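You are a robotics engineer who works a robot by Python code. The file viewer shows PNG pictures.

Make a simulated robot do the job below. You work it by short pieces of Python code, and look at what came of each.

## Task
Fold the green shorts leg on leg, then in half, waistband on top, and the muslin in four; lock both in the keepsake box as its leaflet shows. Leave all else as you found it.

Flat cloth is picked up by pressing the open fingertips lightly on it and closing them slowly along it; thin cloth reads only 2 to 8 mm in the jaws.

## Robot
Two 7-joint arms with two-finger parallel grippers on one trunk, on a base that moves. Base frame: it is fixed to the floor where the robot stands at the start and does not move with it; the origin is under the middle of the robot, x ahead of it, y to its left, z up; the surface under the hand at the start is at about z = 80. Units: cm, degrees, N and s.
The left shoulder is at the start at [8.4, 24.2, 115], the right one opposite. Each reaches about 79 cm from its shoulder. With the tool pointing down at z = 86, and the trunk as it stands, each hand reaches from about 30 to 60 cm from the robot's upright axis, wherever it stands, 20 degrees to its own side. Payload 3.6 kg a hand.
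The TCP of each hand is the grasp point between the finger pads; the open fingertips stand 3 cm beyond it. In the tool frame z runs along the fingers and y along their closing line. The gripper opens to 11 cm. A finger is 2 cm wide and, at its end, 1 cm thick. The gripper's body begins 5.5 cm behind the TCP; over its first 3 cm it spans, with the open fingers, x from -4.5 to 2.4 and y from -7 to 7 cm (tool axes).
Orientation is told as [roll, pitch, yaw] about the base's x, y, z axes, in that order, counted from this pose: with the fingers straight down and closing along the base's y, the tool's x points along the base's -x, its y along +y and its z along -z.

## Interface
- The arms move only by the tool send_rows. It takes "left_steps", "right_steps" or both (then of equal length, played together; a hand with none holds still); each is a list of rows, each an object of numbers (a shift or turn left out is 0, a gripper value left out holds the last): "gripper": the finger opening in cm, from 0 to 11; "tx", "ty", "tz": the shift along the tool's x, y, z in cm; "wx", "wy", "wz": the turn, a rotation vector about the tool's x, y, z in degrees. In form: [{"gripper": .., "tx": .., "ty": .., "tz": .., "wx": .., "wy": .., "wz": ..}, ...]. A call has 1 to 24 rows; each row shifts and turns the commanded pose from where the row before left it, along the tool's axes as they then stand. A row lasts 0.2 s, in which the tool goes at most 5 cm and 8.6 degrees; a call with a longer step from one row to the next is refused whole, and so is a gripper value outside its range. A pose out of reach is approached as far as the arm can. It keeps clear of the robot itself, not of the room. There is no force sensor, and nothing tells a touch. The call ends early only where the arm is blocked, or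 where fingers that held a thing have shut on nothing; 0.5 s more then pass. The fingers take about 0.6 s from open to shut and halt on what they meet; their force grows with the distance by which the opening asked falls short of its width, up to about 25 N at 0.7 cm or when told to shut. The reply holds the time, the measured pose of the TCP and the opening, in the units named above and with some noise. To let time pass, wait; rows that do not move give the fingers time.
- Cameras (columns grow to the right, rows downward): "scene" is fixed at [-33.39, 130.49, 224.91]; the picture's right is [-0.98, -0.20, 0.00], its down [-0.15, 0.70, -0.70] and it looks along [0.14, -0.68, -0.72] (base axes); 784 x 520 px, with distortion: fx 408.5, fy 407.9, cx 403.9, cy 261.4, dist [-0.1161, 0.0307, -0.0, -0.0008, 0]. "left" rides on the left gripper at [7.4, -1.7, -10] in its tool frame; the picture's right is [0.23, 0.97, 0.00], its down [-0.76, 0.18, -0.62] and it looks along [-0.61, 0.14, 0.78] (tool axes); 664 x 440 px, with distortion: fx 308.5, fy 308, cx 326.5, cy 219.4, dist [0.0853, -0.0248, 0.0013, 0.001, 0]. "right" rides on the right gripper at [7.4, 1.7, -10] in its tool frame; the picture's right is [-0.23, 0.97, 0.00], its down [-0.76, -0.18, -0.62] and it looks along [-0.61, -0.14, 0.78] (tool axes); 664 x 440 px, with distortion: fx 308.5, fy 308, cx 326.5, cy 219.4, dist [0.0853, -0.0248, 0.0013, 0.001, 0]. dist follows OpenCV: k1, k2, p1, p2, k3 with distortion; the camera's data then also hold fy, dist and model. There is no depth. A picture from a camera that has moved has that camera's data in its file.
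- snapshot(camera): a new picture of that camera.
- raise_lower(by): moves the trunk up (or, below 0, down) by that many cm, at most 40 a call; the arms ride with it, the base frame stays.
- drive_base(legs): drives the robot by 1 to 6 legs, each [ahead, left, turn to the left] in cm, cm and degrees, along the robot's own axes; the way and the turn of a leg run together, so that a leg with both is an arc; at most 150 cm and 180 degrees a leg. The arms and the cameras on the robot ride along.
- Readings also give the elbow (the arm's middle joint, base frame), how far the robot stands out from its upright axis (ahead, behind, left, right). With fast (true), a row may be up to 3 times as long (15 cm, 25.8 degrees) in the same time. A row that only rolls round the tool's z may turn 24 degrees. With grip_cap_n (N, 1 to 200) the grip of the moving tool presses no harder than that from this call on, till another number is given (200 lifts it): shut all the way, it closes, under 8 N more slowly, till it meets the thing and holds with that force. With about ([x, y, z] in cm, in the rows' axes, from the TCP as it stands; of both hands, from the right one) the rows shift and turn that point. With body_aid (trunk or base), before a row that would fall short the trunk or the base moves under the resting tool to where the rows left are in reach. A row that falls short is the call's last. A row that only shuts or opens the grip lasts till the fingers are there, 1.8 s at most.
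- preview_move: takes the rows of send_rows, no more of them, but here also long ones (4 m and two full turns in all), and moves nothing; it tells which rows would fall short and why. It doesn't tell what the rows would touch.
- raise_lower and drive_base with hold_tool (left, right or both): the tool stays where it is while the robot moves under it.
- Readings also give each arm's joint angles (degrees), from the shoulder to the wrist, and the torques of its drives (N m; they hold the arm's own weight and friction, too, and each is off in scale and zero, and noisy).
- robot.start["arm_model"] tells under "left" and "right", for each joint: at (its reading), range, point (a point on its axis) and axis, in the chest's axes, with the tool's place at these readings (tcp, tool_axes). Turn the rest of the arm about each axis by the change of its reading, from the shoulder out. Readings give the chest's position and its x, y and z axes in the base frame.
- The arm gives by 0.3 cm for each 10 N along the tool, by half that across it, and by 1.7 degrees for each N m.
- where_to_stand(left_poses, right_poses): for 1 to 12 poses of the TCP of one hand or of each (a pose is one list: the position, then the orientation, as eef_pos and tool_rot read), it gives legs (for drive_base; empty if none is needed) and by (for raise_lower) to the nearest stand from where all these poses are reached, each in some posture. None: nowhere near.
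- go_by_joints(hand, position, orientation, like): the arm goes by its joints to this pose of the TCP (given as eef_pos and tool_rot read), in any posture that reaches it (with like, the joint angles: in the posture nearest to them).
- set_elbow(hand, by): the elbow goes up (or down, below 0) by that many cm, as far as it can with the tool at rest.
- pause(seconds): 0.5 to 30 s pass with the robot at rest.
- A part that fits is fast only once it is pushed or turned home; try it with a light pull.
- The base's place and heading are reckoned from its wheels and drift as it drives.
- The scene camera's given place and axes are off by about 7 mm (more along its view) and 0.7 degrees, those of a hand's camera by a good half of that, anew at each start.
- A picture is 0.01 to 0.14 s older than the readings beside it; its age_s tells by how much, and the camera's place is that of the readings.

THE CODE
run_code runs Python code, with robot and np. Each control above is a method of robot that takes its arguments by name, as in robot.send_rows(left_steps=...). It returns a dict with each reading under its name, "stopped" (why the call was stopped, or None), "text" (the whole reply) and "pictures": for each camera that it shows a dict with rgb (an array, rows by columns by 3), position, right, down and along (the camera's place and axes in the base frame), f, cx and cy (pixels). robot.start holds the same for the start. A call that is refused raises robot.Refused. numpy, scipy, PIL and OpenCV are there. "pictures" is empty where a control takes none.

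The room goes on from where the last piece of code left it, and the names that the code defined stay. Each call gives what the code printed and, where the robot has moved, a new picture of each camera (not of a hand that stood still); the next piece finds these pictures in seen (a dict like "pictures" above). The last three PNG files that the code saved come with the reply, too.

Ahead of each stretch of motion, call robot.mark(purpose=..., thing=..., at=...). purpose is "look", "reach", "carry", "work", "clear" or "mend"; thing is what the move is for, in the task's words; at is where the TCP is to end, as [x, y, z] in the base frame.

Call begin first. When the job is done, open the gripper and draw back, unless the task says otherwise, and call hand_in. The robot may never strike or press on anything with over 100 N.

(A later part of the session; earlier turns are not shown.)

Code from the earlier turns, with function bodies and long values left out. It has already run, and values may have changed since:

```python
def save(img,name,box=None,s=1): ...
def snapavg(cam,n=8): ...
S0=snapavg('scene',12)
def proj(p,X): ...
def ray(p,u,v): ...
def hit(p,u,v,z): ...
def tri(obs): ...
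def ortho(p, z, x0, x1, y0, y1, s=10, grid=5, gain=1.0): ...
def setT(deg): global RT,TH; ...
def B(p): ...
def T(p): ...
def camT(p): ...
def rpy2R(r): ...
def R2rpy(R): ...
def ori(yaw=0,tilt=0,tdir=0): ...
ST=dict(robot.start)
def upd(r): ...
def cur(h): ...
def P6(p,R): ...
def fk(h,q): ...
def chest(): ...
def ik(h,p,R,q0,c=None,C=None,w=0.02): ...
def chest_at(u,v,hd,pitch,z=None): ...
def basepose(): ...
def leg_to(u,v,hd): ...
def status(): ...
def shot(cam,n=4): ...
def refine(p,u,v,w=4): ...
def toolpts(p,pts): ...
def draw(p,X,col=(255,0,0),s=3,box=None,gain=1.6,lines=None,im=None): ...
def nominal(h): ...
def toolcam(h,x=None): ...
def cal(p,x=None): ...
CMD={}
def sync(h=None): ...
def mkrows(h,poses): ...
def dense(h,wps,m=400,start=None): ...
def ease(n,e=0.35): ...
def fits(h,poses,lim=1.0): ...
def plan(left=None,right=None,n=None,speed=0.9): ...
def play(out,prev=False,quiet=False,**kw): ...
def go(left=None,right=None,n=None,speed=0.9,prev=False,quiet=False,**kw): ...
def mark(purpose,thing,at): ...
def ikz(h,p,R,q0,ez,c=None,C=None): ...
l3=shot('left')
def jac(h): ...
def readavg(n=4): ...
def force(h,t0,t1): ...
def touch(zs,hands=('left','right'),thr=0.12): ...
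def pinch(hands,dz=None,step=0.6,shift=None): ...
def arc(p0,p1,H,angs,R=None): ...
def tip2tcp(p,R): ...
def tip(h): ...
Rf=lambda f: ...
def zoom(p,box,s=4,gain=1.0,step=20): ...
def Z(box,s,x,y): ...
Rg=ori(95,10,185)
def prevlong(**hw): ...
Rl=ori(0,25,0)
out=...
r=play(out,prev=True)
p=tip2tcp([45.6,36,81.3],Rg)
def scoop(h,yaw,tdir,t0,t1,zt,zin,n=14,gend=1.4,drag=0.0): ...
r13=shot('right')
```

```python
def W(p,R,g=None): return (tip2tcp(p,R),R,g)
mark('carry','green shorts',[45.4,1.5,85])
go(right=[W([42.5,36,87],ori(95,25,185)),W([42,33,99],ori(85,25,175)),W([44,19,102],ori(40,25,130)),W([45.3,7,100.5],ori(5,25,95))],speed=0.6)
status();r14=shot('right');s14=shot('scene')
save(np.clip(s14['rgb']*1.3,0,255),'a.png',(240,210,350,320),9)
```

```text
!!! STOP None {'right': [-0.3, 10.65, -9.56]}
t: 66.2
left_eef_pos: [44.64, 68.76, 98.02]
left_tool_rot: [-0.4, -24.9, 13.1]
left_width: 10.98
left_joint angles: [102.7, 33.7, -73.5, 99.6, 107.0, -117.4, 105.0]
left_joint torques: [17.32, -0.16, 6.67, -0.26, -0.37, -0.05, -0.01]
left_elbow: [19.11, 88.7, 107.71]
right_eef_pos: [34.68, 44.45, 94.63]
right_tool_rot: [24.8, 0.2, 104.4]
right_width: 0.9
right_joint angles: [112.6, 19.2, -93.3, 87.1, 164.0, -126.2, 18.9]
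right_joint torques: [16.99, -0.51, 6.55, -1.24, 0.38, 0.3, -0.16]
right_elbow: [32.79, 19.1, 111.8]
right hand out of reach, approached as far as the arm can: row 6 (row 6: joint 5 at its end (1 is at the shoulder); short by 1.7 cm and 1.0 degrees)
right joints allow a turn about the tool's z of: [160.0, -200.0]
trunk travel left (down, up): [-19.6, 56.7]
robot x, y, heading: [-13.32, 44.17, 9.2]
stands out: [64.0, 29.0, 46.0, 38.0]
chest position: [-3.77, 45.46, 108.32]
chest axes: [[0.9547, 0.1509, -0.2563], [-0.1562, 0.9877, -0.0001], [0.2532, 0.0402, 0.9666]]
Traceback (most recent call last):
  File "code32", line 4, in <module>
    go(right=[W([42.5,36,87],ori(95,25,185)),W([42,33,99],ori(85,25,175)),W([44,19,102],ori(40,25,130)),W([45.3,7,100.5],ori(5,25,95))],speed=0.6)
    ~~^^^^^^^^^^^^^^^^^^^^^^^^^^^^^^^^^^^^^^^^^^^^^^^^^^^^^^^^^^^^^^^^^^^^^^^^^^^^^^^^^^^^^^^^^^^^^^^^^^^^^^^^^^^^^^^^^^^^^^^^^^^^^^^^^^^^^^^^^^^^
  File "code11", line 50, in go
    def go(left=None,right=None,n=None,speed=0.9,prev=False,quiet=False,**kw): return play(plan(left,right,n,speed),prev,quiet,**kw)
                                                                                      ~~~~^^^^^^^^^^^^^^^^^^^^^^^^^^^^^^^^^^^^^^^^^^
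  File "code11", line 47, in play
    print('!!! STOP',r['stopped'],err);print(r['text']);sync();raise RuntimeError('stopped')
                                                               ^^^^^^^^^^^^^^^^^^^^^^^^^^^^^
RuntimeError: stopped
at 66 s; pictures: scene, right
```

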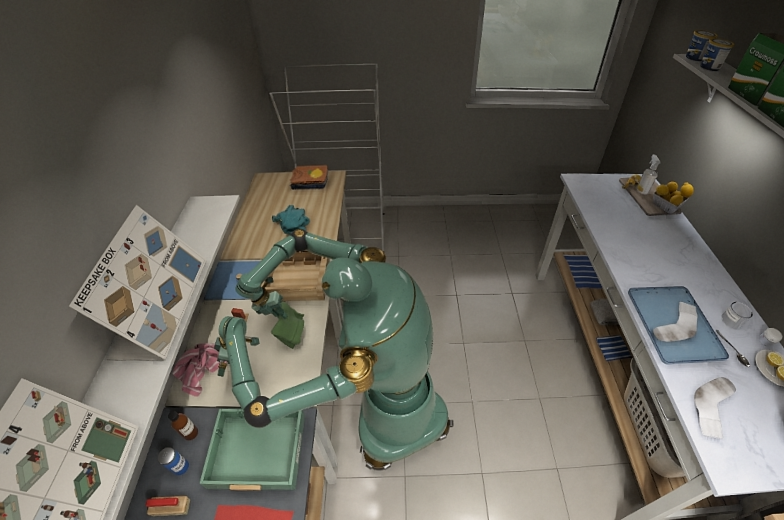

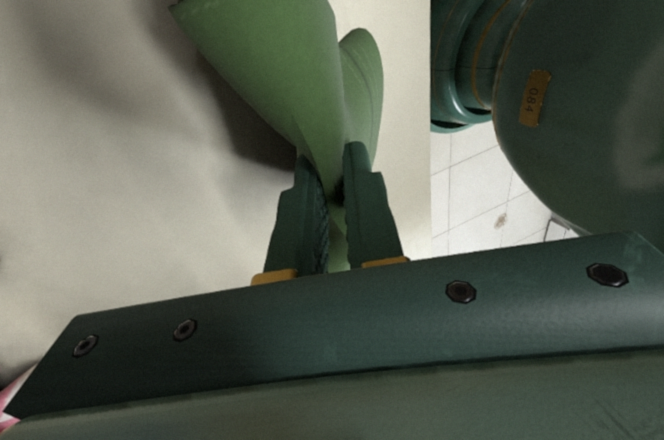

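```python
def pv(out):
    n=len(next(iter(out.values())));idx=np.unique(np.round(np.linspace(0,n-1,min(n,24))).astype(int))
    r=robot.preview_move(**{h+'_steps':mkrows(h,[out[h][i] for i in idx]) for h in out})
    ok='every row' in r['text']
    if not ok: print('PREVIEW:',r['text'])
    return ok
def run(out,**kw):
    if not pv(out): raise RuntimeError('not in reach; nothing moved')
    return play(out,**kw)
def go(left=None,right=None,n=None,speed=0.9,**kw): return run(plan(left,right,n,speed),**kw)
print(CMD['right'][2],np.round(tip('right'),1))
go(right=[W([43,32,100],ori(80,6,170)),W([44,19,102],ori(40,8,130)),W([45.3,7,100.5],ori(5,15,95))],speed=0.6)
status();r14=shot('right');s14=shot('scene')
save(np.clip(s14['rgb']*1.3,0,255),'a.png',(240,210,350,320),9)
```

```text
0.0 [42.5 35.5 91.9]
rows 23 err {'right': [-0.22, -0.14, -0.14]} w {'right': 0.81}
left [58.95 56.94 98.05] [ -0.4 -24.9   0.1] w 10.98 q [103, 34, -74, 100, 107, -117, 105] elb [ 39.  82. 108.]
right [ 45.15   6.09 103.26] [15.1 -0.1  4.9] w 0.81 q [136, 65, -106, 93, 158, -119, 61] elb [ 19.  -7. 115.]
t 71.7 base [-3.04 46.03 -3.8 ] chest [  6.5  45.1 108.3] pitch 14.8 [-19.6, 56.7] stopped: None
at 74 s; pictures: scene, right, a.png
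```

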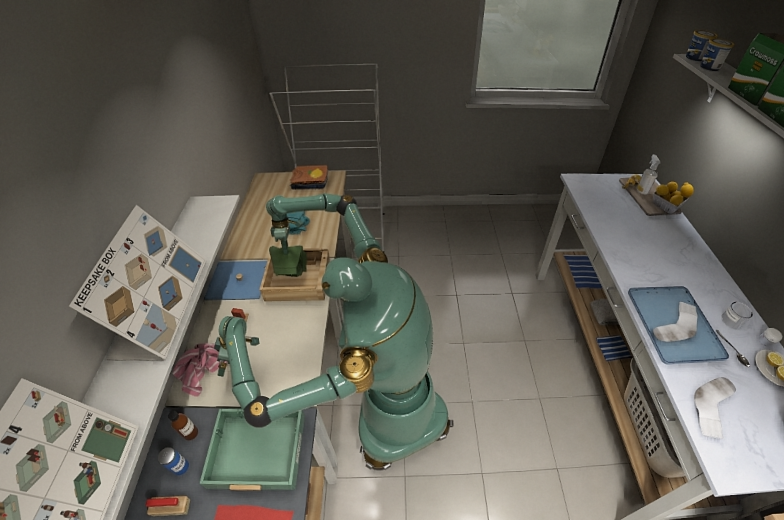

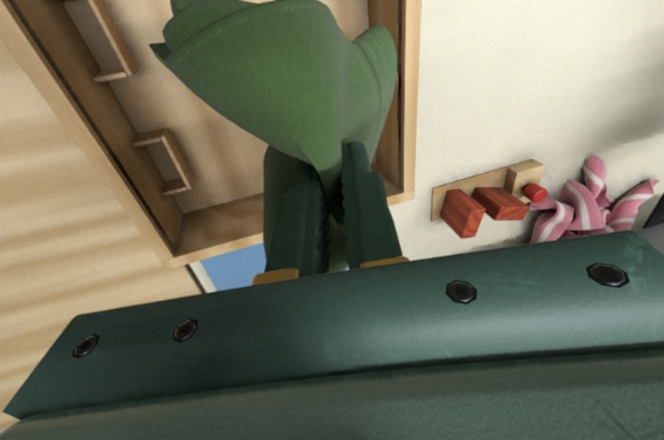

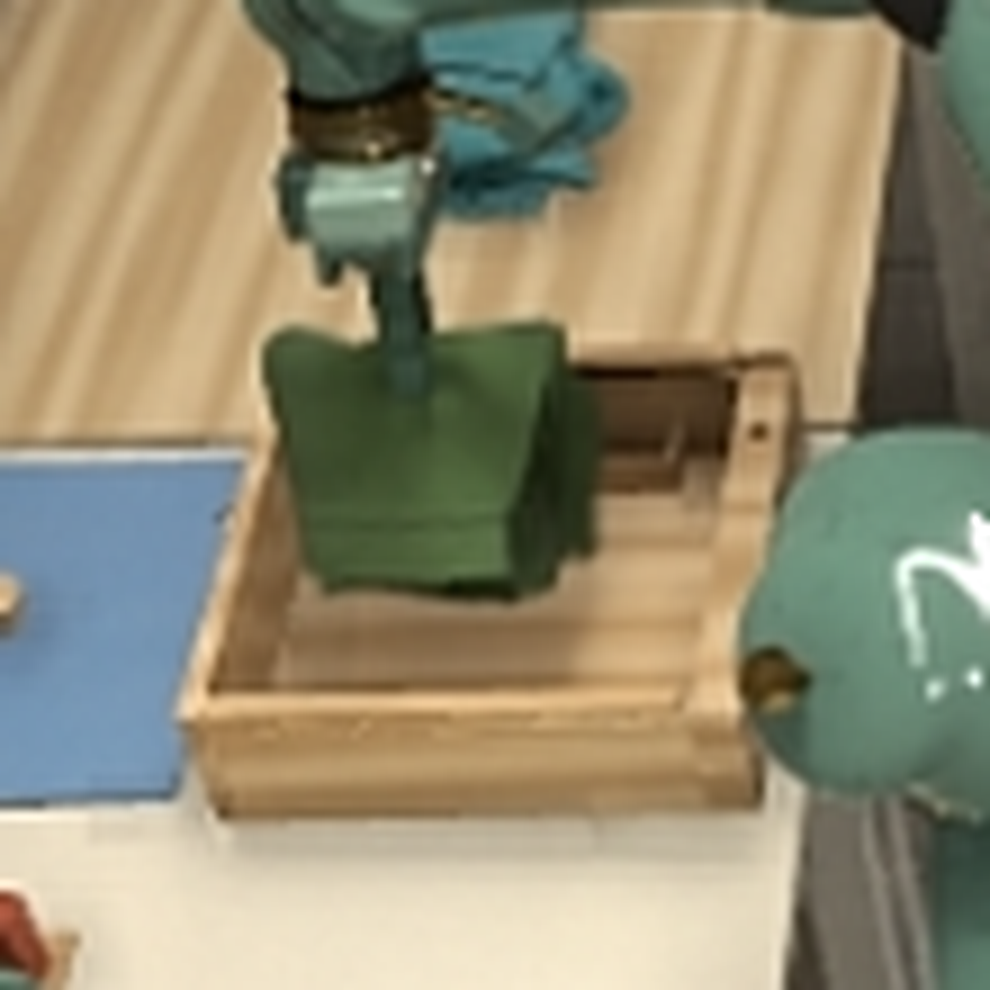

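```python
def onsphere(p,u,v,c,r):
    d=ray(p,u,v);o=p['position']-c;b=o@d;D=b*b-(o@o-r*r)
    return np.round(p['position']+d*(-b+np.sqrt(max(D,0))),1)
t=tip('right');print(np.round(t,1))
c14=cal(r14)
print('hem',onsphere(c14,151,45,t,14.4),'waist',onsphere(c14,378,27,t,11.6),onsphere(c14,395,50,t,11.6),'far hem',onsphere(c14,266,148,t,12))
print(*tri([(c14,151,45),(s14,240+590/9-.5,210+555/9-.5)]))
print(*tri([(c14,378,27),(s14,240+510/9-.5,210+580/9-.5)]))
save(zoom(r14,(120,0,440,290),4,1.5),'a.png')
```

```text
[ 45.3   7.  100.5]
hem [40.2 -0.7 89.4] waist [41.4 12.8 91.3] [42.8 13.9 91.5] far hem [48.   4.  89.2]
[41.83048862 -2.83002286 78.21450596] [array([7.1, 9. ]), array([ 1.5, -0.4])]
[41.537269   12.39693646 92.51549297] [array([1.2, 5.7]), array([ 0.6, -0. ])]
at 74 s; pictures: a.png
```

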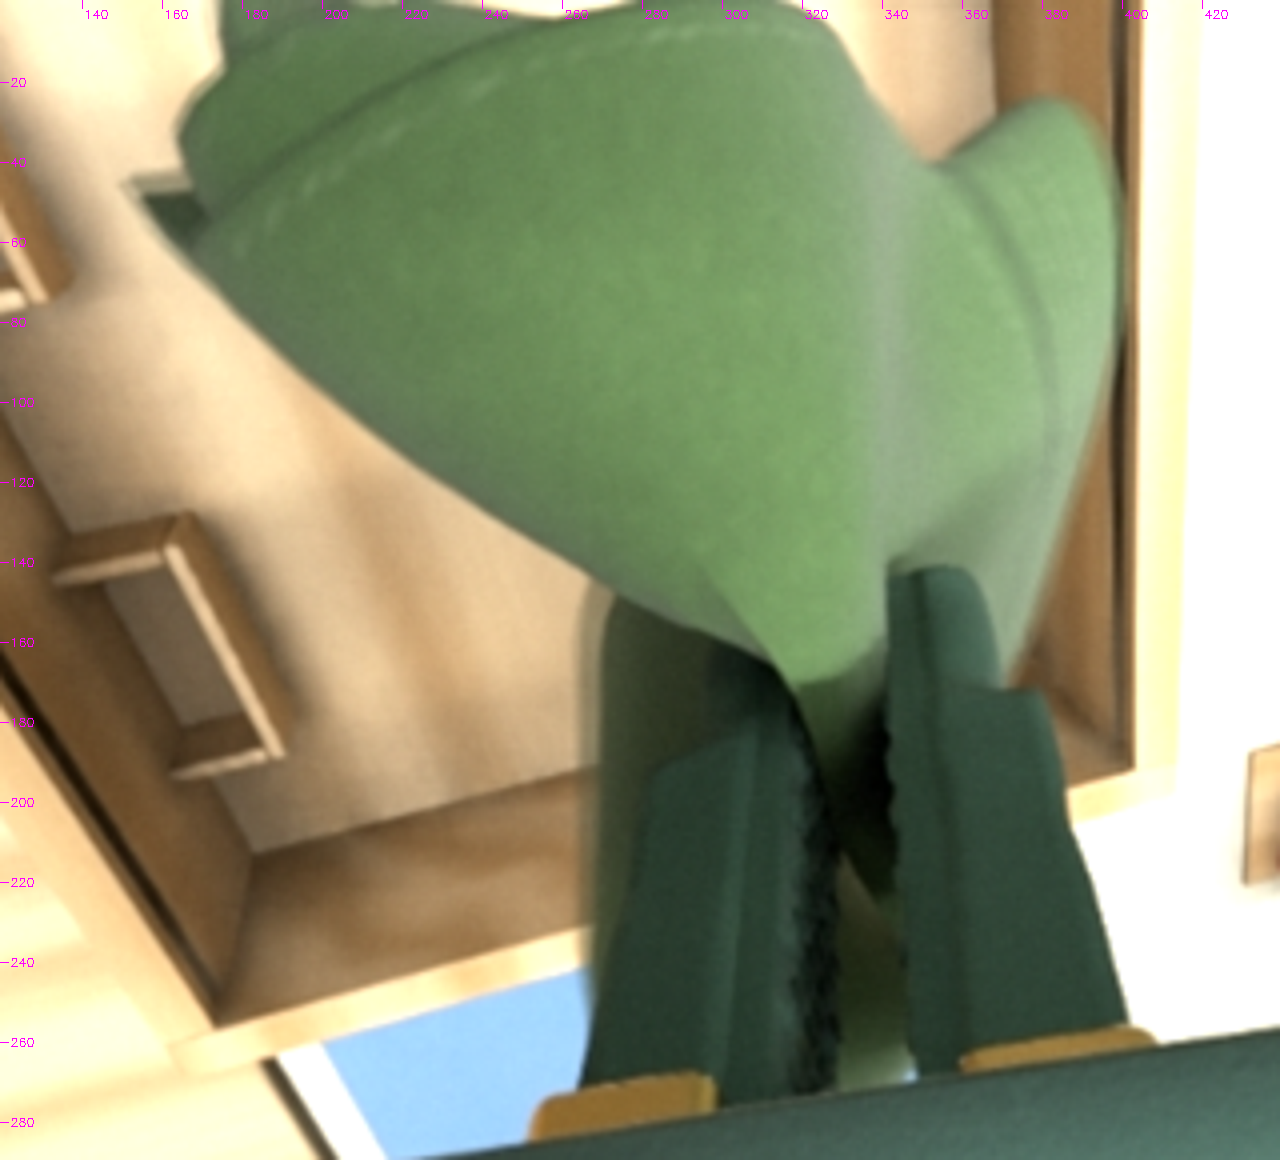

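```python
go(right=[W([45.3,11,99.5],ori(3,45,93))],speed=0.7)
status();r15=shot('right');s15=shot('scene');c15=cal(r15)
save(np.clip(s15['rgb']*1.3,0,255),'a.png',(240,210,350,320),9)
save(zoom(r15,(100,0,460,290),3,1.5),'b.png')
```

```text
PREVIEW: right hand would fall short: row 4, 5, 6 (row 4: joint 5 at its end (1 is at the shoulder); short by 0.4 cm and 3.0 degrees; another posture of the arm reaches the last pose; with body_aid the robot looks for a place from which the rows are in reach)
Traceback (most recent call last):
  File "code35", line 2, in <module>
    go(right=[W([45.3,11,99.5],ori(3,45,93))],speed=0.7)
    ~~^^^^^^^^^^^^^^^^^^^^^^^^^^^^^^^^^^^^^^^^^^^^^^^^^^
  File "code33", line 11, in go
    def go(left=None,right=None,n=None,speed=0.9,**kw): return run(plan(left,right,n,speed),**kw)
                                                               ~~~^^^^^^^^^^^^^^^^^^^^^^^^^^^^^^^
  File "code33", line 9, in run
    if not pv(out): raise RuntimeError('not in reach; nothing moved')
                    ^^^^^^^^^^^^^^^^^^^^^^^^^^^^^^^^^^^^^^^^^^^^^^^^^
RuntimeError: not in reach; nothing moved
at 77 s; pictures: scene
```

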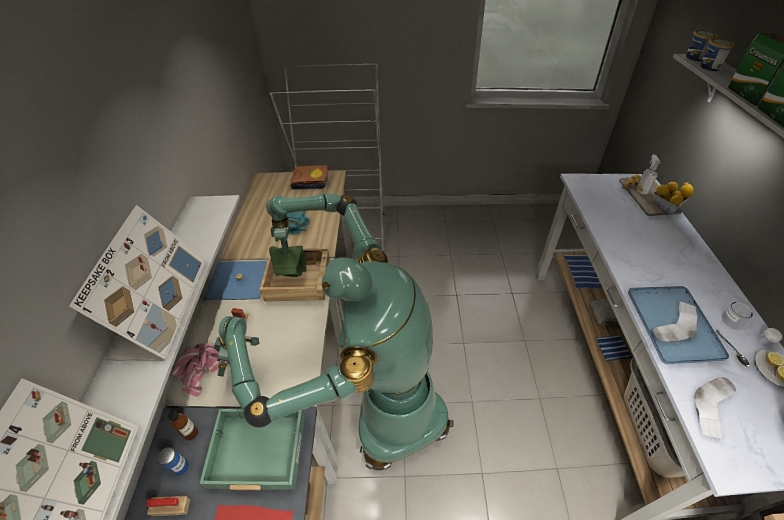

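```python
q=np.array(ST['right_joint angles'])
for tp,tl in(([45.3,11,99.5],45),([45.3,20,99],35),([45.3,20,96],35),([45.3,12,93],40),([45.3,4,87],35)):
    p,R,_=W(tp,ori(3,tl,93))
    for ez in(108,116,124):
        qq,e,pts=ikz('right',p,R,q,ez);print(tp,tl,np.round(qq),round(e,2),np.round(pts[3]))
for h in('left','right'):
    p,R=cur(h);qq,e,pts=ikz(h,p,R,np.array(ST[h+'_joint angles'][:4]+[30,110,-60.]),T(ST[h+'_elbow'])[2]);print('other wrist',h,np.round(qq),round(e,2))
```

```text
[45.3, 11, 99.5] 45 [  75.   63.  -36.   91.  162. -124.   69.] 1.8 [ 19.  -7. 102.]
[45.3, 11, 99.5] 45 [  76.   64.  -37.   91.  162. -123.   69.] 1.8 [ 19.  -7. 102.]
[45.3, 11, 99.5] 45 [  76.   64.  -38.   91.  162. -123.   68.] 1.8 [ 19.  -7. 103.]
[45.3, 20, 99] 35 [ 102.   61.  -70.  102.  155. -106.   71.] 0.0 [ 22.  -6. 108.]
[45.3, 20, 99] 35 [ 136.   61. -115.  102.  162.  -87.   52.] 0.0 [ 20.  -6. 116.]
[45.3, 20, 99] 35 [ 137.   61. -116.  102.  162.  -87.   51.] 0.04 [ 20.  -6. 116.]
[45.3, 20, 96] 35 [103.  63. -77. 103. 151. -99.  64.] 0.0 [ 21.  -7. 108.]
[45.3, 20, 96] 35 [ 137.   61. -121.  103.  160.  -81.   46.] 0.0 [ 20.  -6. 116.]
[45.3, 20, 96] 35 [ 142.   59. -128.  103.  162.  -78.   43.] 0.03 [ 20.  -6. 117.]
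[45.3, 12, 93] 40 [ 105.   70.  -86.   93.  160. -100.   45.] 0.0 [ 18.  -8. 108.]
[45.3, 12, 93] 40 [ 118.   70. -103.   93.  162.  -95.   40.] 0.03 [ 18.  -8. 110.]
[45.3, 12, 93] 40 [ 118.   70. -104.   93.  162.  -95.   40.] 0.07 [ 18.  -8. 110.]
[45.3, 4, 87] 35 [ 108.   72.  -99.   82.  158. -100.   30.] 0.0 [ 17.  -9. 108.]
[45.3, 4, 87] 35 [ 123.   70. -120.   82.  162.  -95.   24.] 0.02 [ 18.  -8. 110.]
[45.3, 4, 87] 35 [ 123.   70. -120.   82.  162.  -94.   24.] 0.06 [ 18.  -8. 111.]
other wrist left [ 103.   34.  -74.  100. -151.  117. -153.] 0.0
other wrist right [ 157.   64. -132.  110.  -90.   93. -170.] 8.14
at 77 s; pictures: none, as the robot has not moved
```

```python
go(right=[W([45.3,20,100.5],ori(3,25,93)),W([45.3,24,98.5],ori(3,30,93)),W([45.3,22,95.5],ori(3,32,93)),W([45.3,15,93],ori(3,32,93)),W([45.3,8.5,90],ori(3,32,93)),W([45.3,4,87],ori(3,30,93))],speed=0.5)
status();r15=shot('right');s15=shot('scene');c15=cal(r15)
save(np.clip(s15['rgb']*1.3,0,255),'a.png',(240,210,350,320),9)
```

```text
rows 22 err {'right': [-0.17, 0.01, -0.13]} w {'right': 0.81}
left [58.94 56.92 98.06] [ -0.4 -24.9   0. ] w 10.98 q [103, 34, -74, 100, 107, -117, 105] elb [ 39.  82. 108.]
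right [45.2   2.52 89.47] [30.1  0.2  2.8] w 0.81 q [110, 72, -100, 86, 152, -99, 34] elb [ 17.  -9. 109.]
t 81.5 base [-3.04 46.03 -3.8 ] chest [  6.5  45.1 108.4] pitch 14.8 [-19.6, 56.7] stopped: None
at 82 s; pictures: scene, right, a.png
```

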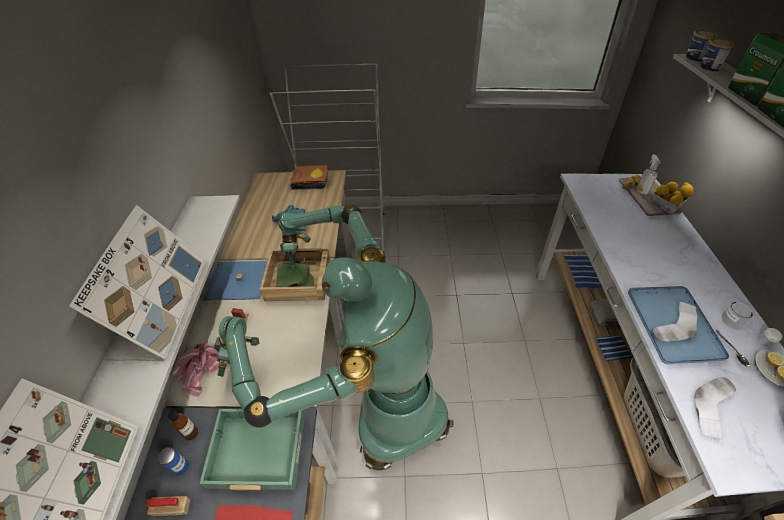

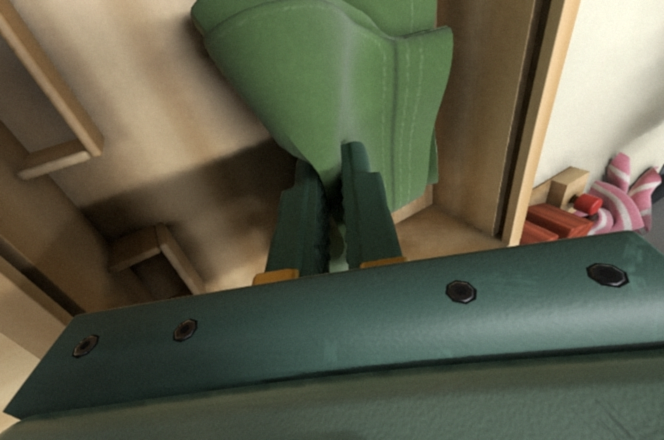

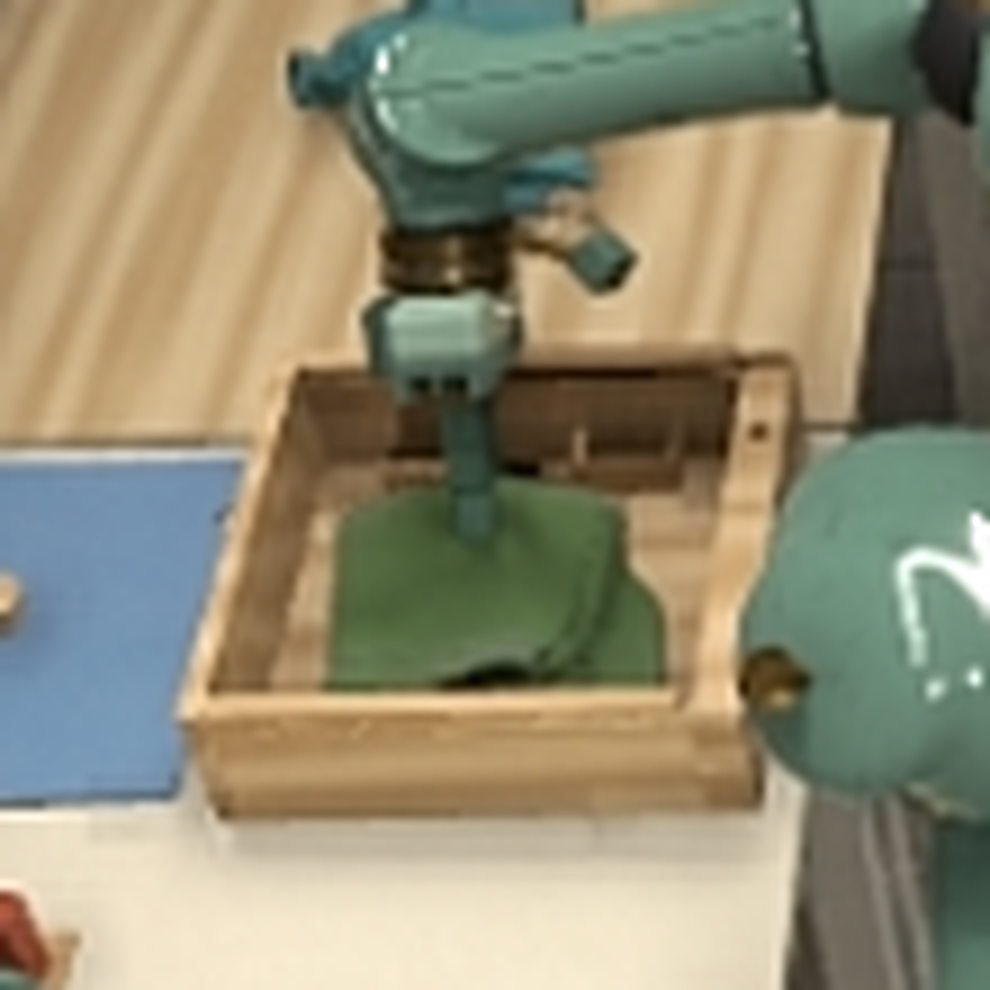

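```python
go(right=[W([45.3,2.4,84],ori(3,22,93)),W([45.3,1.7,82.5],ori(3,13,93))],speed=0.5)
mark('clear','green shorts',[40,8,100])
go(right=[W([45.3,0.6,82.7],ori(3,10,93),4.5)],n=4)
go(right=[W([45.2,-0.5,84.5],ori(3,8,93),5),W([45,0,90],ori(3,4,93),6),([38,8,100],ori(0),8)],speed=0.7)
status();r16=shot('right');s16=shot('scene')
save(np.clip(s16['rgb']*1.3,0,255),'a.png',(240,210,350,320),9)
save(ortho(cal(r16),82,28,60,-12,22,28,5,1.2),'b.png')
```

```text
rows 5 err {'right': [-0.08, 0.05, -0.11]} w {'right': 0.81}
rows 4 err {'right': [-0.19, -0.01, -0.17]} w {'right': 4.51}
rows 7 err {'right': [-0.15, -0.1, -0.09]} w {'right': 8.01}
left [58.97 56.89 98.02] [ -0.3 -24.9   0. ] w 10.98 q [103, 34, -74, 100, 107, -118, 105] elb [ 39.  82. 108.]
right [37.85  7.9  99.91] [ 0.2  0.1 -0.1] w 8.01 q [140, 73, -108, 119, 149, -123, 84] elb [ 15.  -9. 114.]
t 86.4 base [-3.04 46.03 -3.8 ] chest [  6.6  45.1 108.2] pitch 14.9 [-19.6, 56.7] stopped: None
at 86 s; pictures: scene, right, a.png, b.png
```

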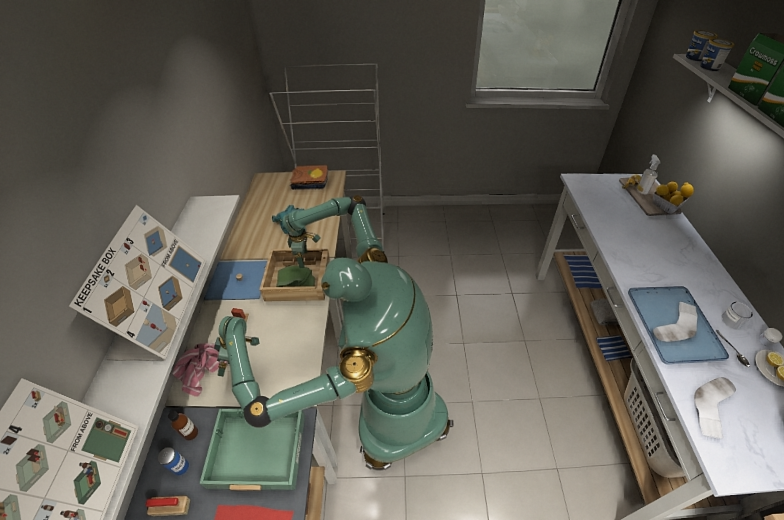

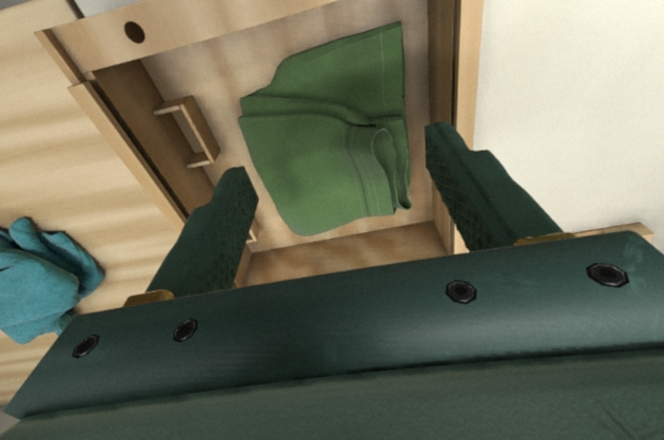

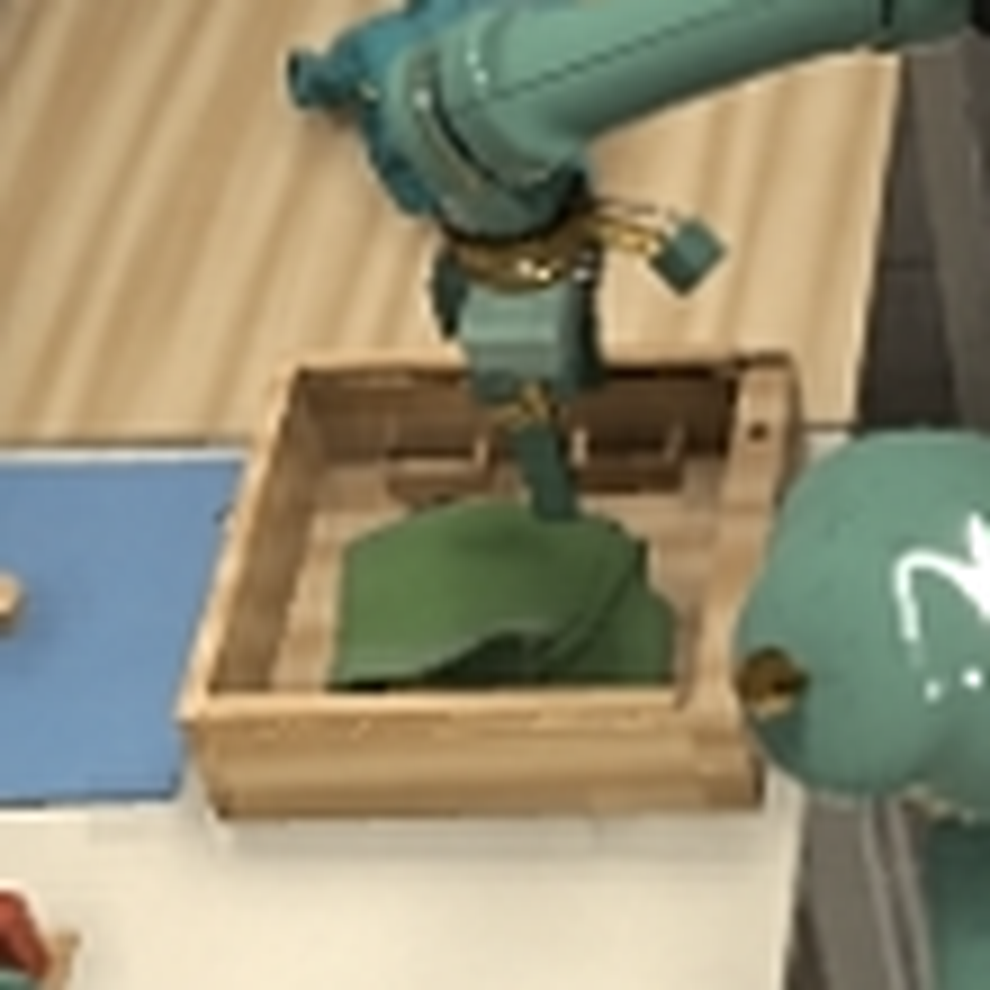

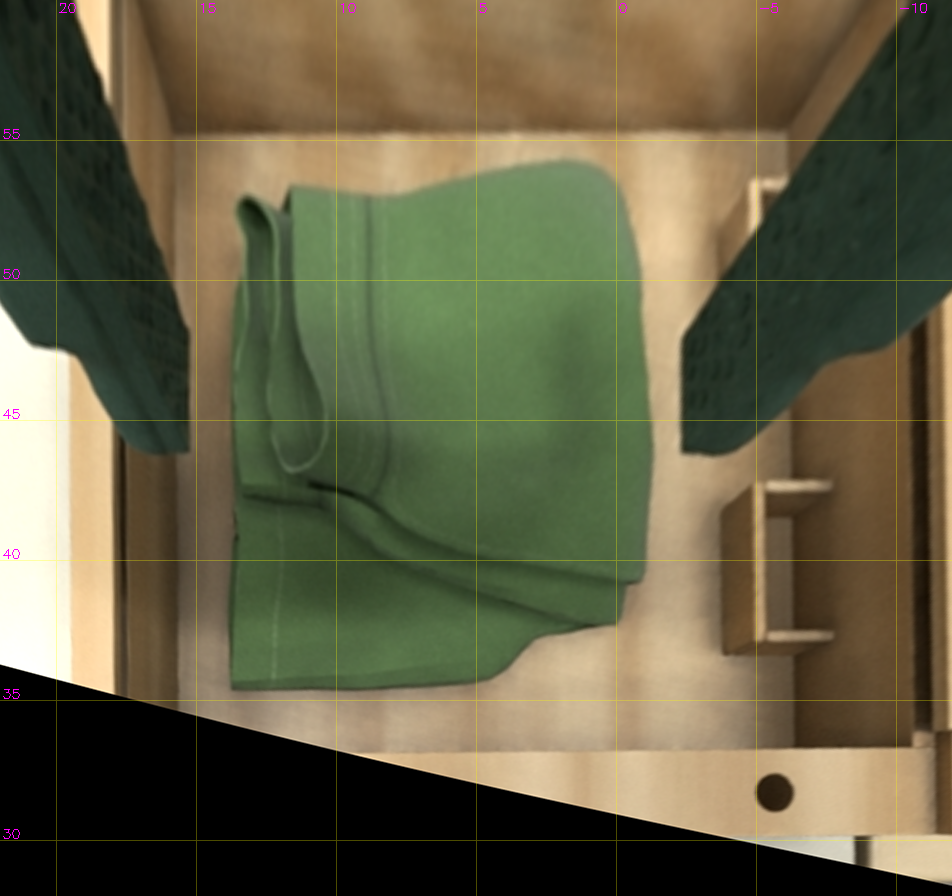

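```python
l17=shot('left',10);s17=shot('scene',12)
im=zoom(l17,(135,20,395,215),5,1.35);save(im[::-1,::-1],'a.png')
save(np.clip(S0['rgb']*1.4,0,255),'b.png',(165,335,237,402),14)
save(np.hstack([ortho(cal(l17),81.5,60,92,36,70,20,5,1.4),ortho(cal(l3),81.5,60,92,36,70,20,5,1.4)]),'c.png')
```

```text
at 86 s; pictures: a.png, b.png, c.png
```

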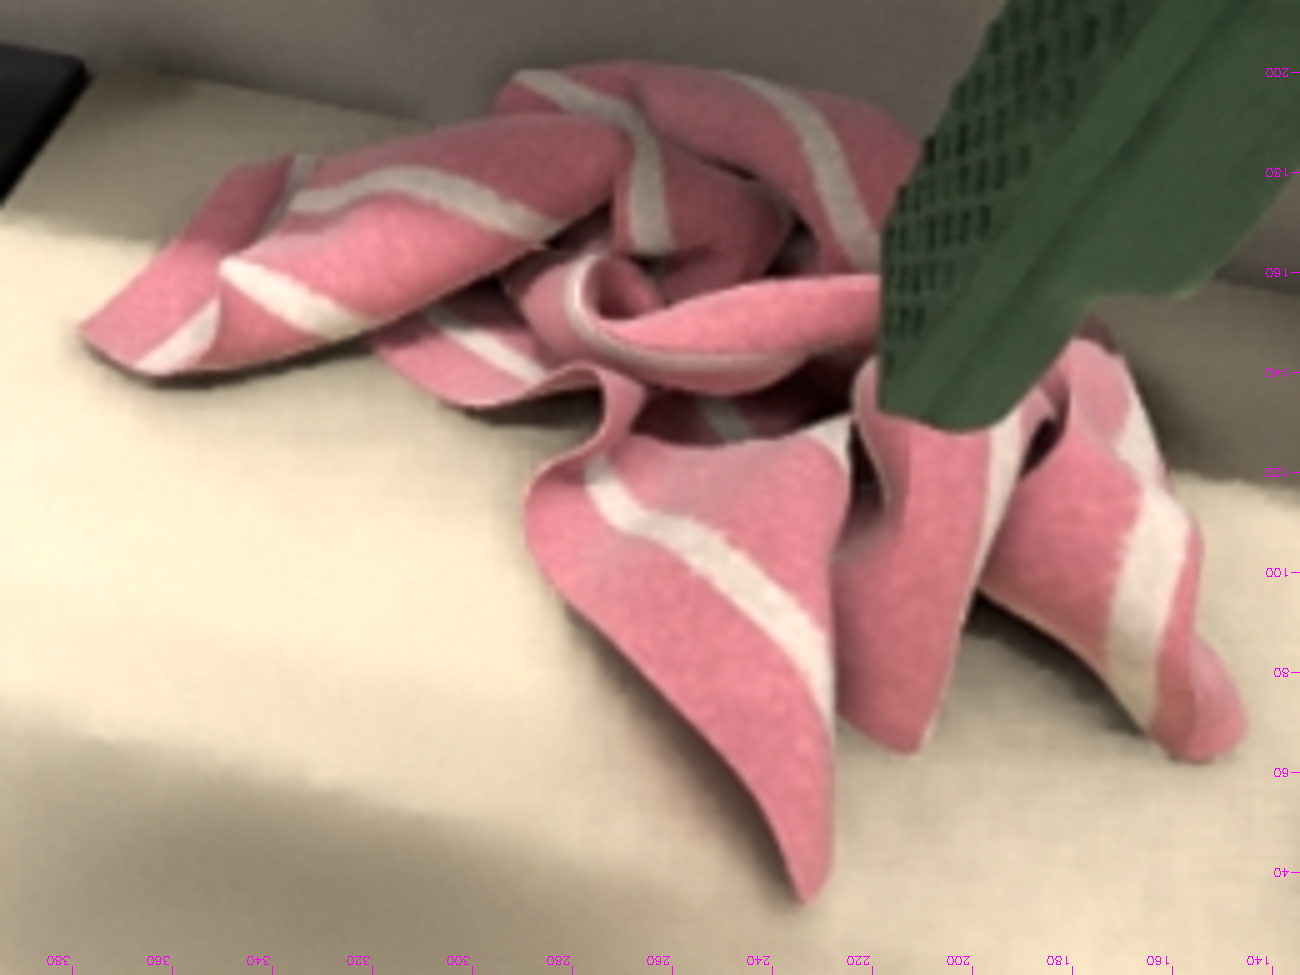

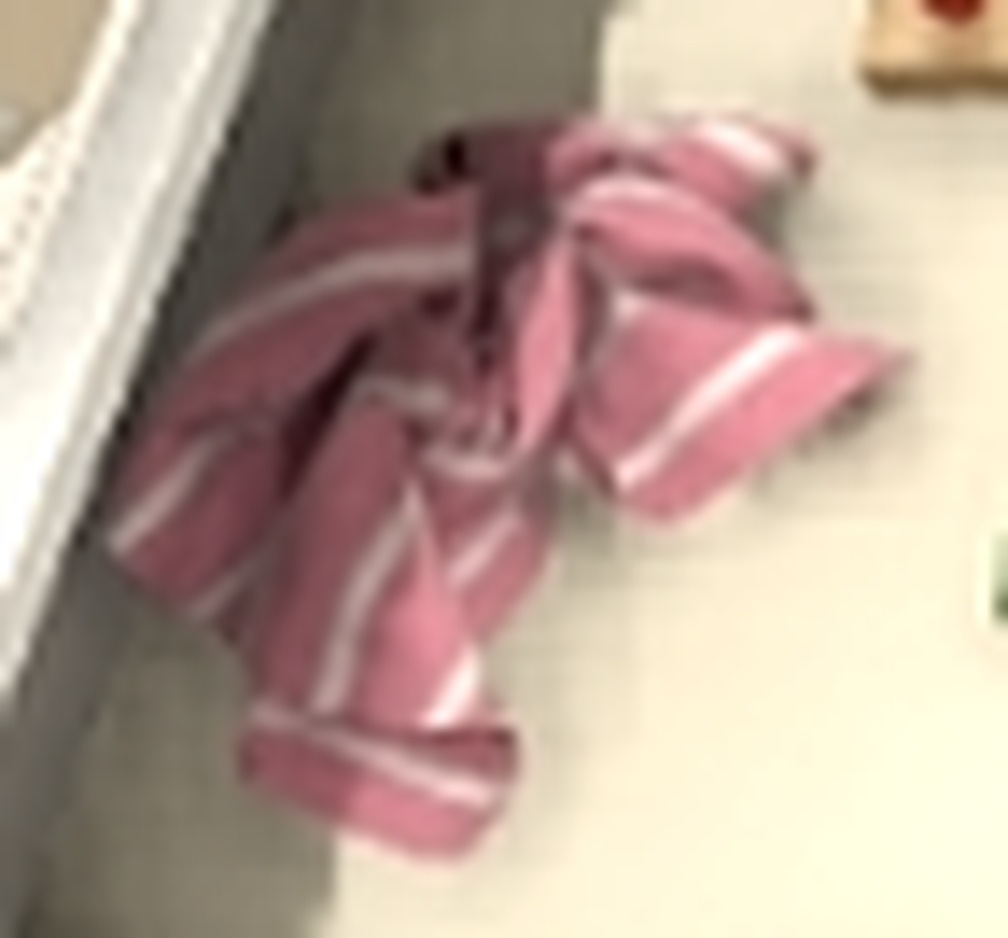

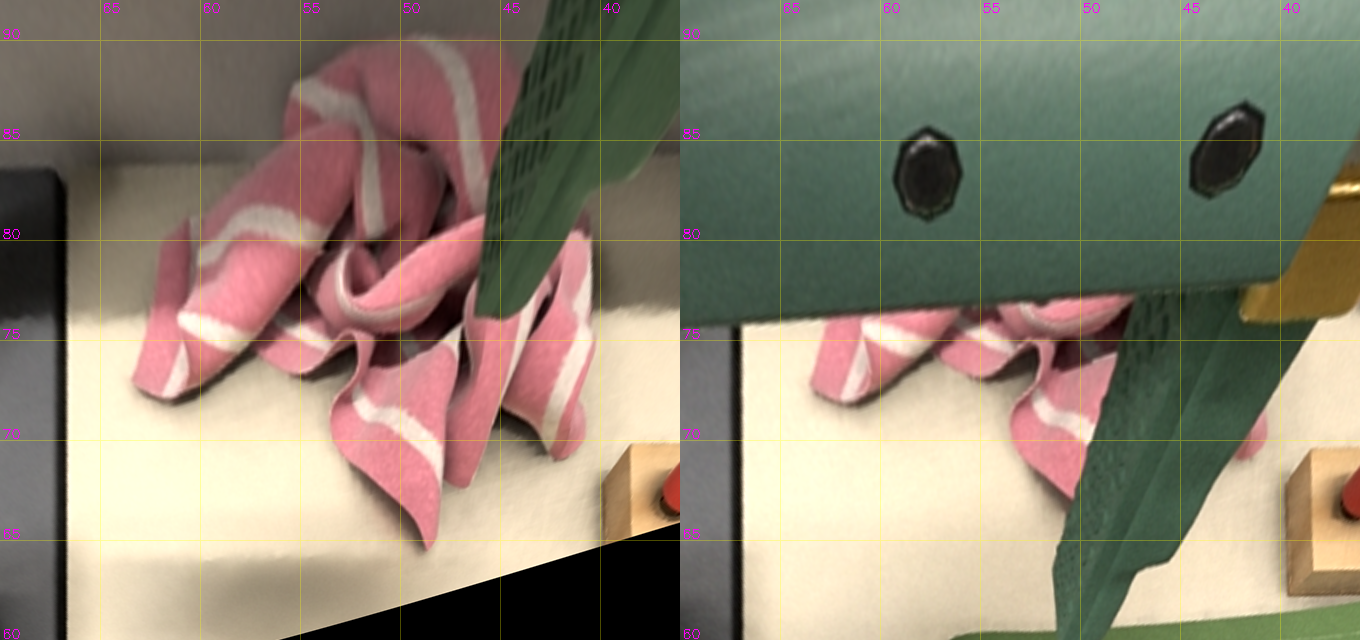

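```python
Rm=ori(0,15,0)
mark('reach','muslin',tip2tcp([70.6,52.8,80.4],Rm))
go(left=[W([66,54.5,89],ori(0,20,0),7),W([70.3,52.8,85.3],Rm,5.5)],speed=0.7)
status();l18=shot('left',8)
im=zoom(l18,(160,20,500,270),4,1.5);save(im[::-1,::-1],'a.png')
save(np.hstack([ortho(cal(l17),81.5,62,82,42,62,30,5,1.4),ortho(cal(l18),81.5,62,82,42,62,30,5,1.4)]),'c.png')
```

```text
rows 6 err {'left': [-0.08, 0.0, -0.08]} w {'left': 5.49}
left [69.45 52.8  88.12] [  0.5 -14.9  -0.1] w 5.49 q [96, 10, -71, 50, 95, -104, 74] elb [ 41.  70. 104.]
right [37.81  7.96 99.91] [ 0.1  0.  -0.1] w 8.01 q [140, 73, -108, 119, 149, -122, 84] elb [ 15.  -9. 114.]
t 88.1 base [-3.04 46.03 -3.8 ] chest [  6.5  45.1 108.2] pitch 14.9 [-19.6, 56.7] stopped: None
at 88 s; pictures: scene, left, a.png, c.png
```

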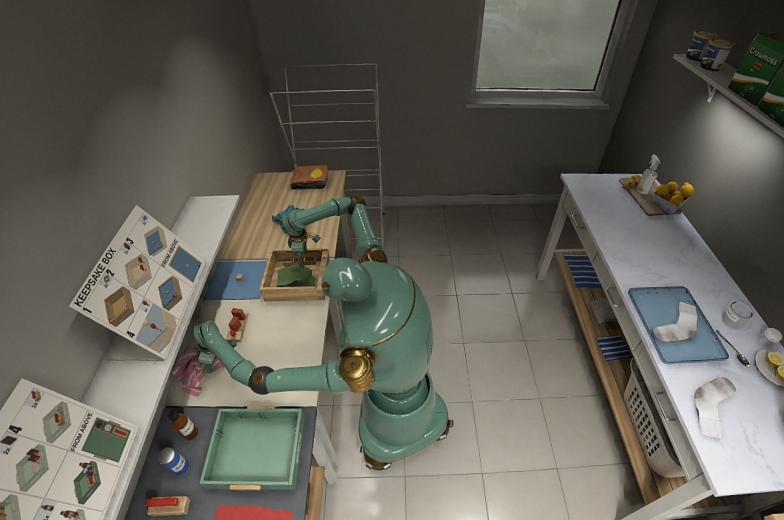

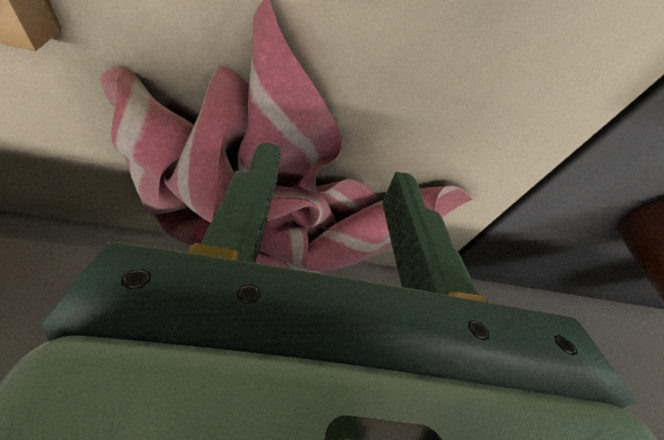

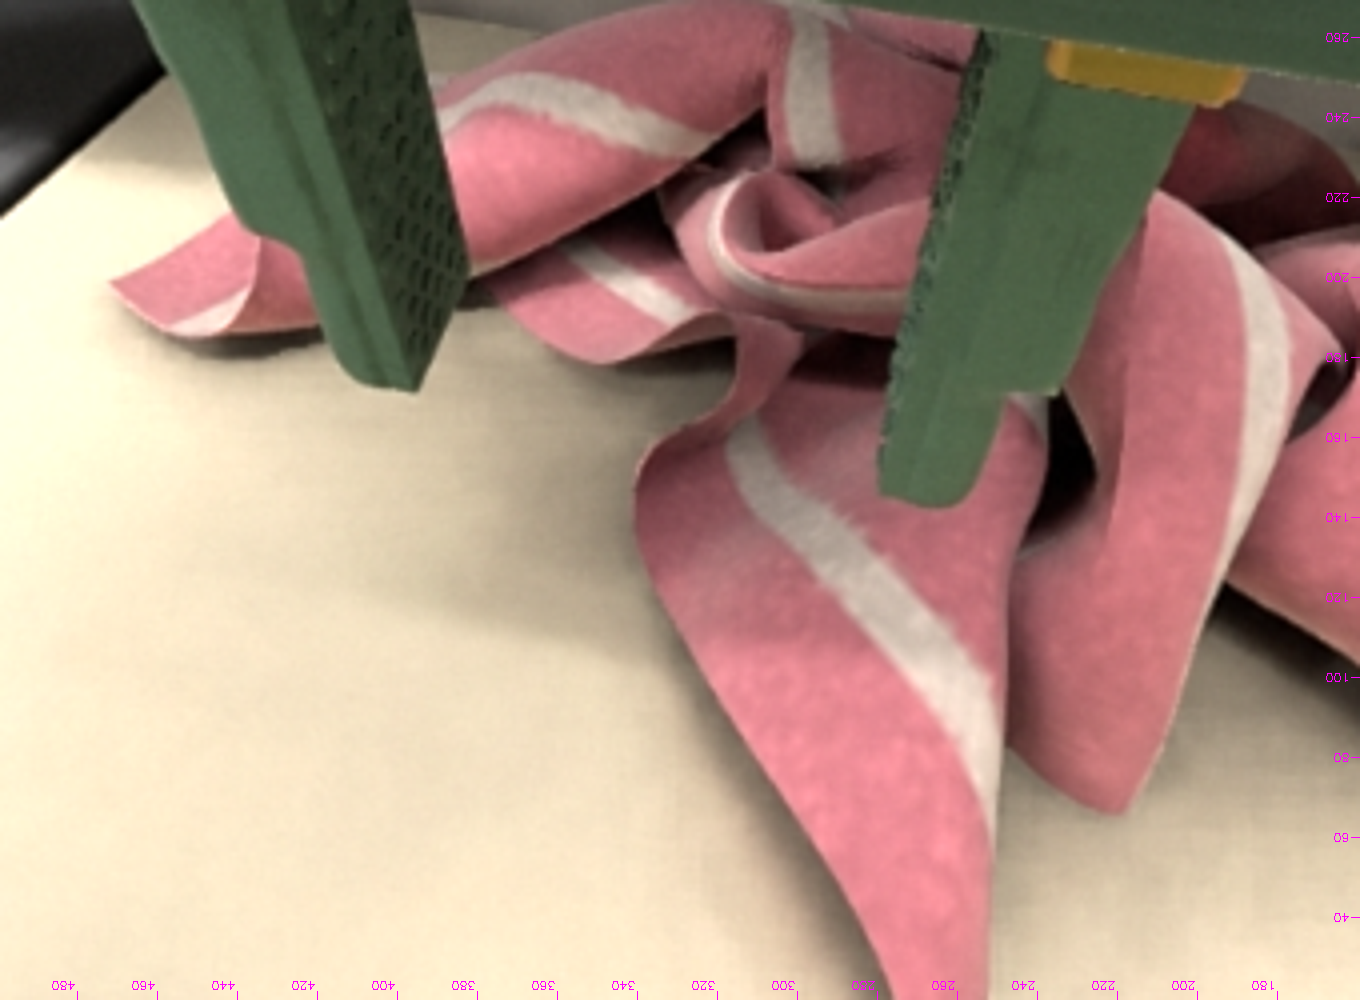

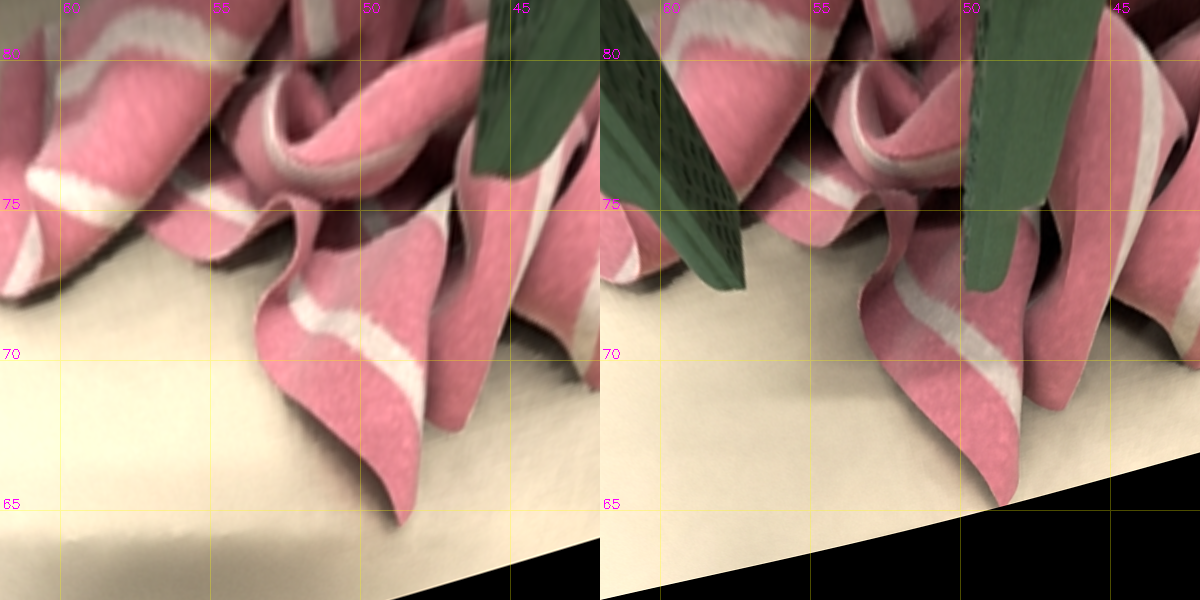

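```python
def Zr(box,s,x,y): return (box[2]-x/s-0.5,box[3]-y/s-0.5)
b17=(135,20,395,215);b18=(160,20,500,270)
Xc,e=tri([(cal(l17),*Zr(b17,5,79,329)),(cal(l18),*Zr(b18,4,109,284))]);print(np.round(Xc,2),e)
print(*tri([(cal(l17),*Zr(b17,5,150,377)),(cal(l18),*Zr(b18,4,185,336))]))
print(*tri([(cal(l17),*Zr(b17,5,910,752)),(cal(l18),*Zr(b18,4,1122,812))]))
Rm=ori(15,15,0)
mark('reach','muslin',tip2tcp([73,63,80.4],Rm))
go(left=[W([71,58,86.2],ori(8,15,0),5.5),W([72.5,63,85.3],Rm,5.5)],speed=0.7)
status();l19=shot('left',8)
im=zoom(l19,(160,20,500,270),4,1.5);save(im[::-1,::-1],'a.png')
save(np.hstack([ortho(cal(l17),81.5,66,86,50,70,30,5,1.4),ortho(cal(l19),81.5,66,86,50,70,30,5,1.4)]),'c.png')
```

```text
[74.2  63.84 80.5 ] [array([-0. ,  0.9]), array([ 0. , -1.3])]
[73.35873636 61.88683943 80.43100675] [array([-0. ,  1.3]), array([-0. , -1.9])]
[69.94465255 45.80709835 78.9261814 ] [array([0.4, 0.2]), array([-0.6, -0.3])]
rows 4 err {'left': [-0.08, 0.06, 0.03]} w {'left': 5.49}
left [71.64 63.06 88.23] [ -3.7 -14.6  15.4] w 5.49 q [95, 20, -68, 50, 95, -103, 77] elb [ 41.  75. 104.]
right [37.81  7.93 99.89] [ 0.1  0.  -0.1] w 8.01 q [140, 73, -108, 119, 149, -122, 84] elb [ 15.  -9. 114.]
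t 89.3 base [-3.04 46.03 -3.8 ] chest [  6.5  45.1 108.2] pitch 14.9 [-19.6, 56.7] stopped: None
at 89 s; pictures: scene, left, a.png, c.png
```

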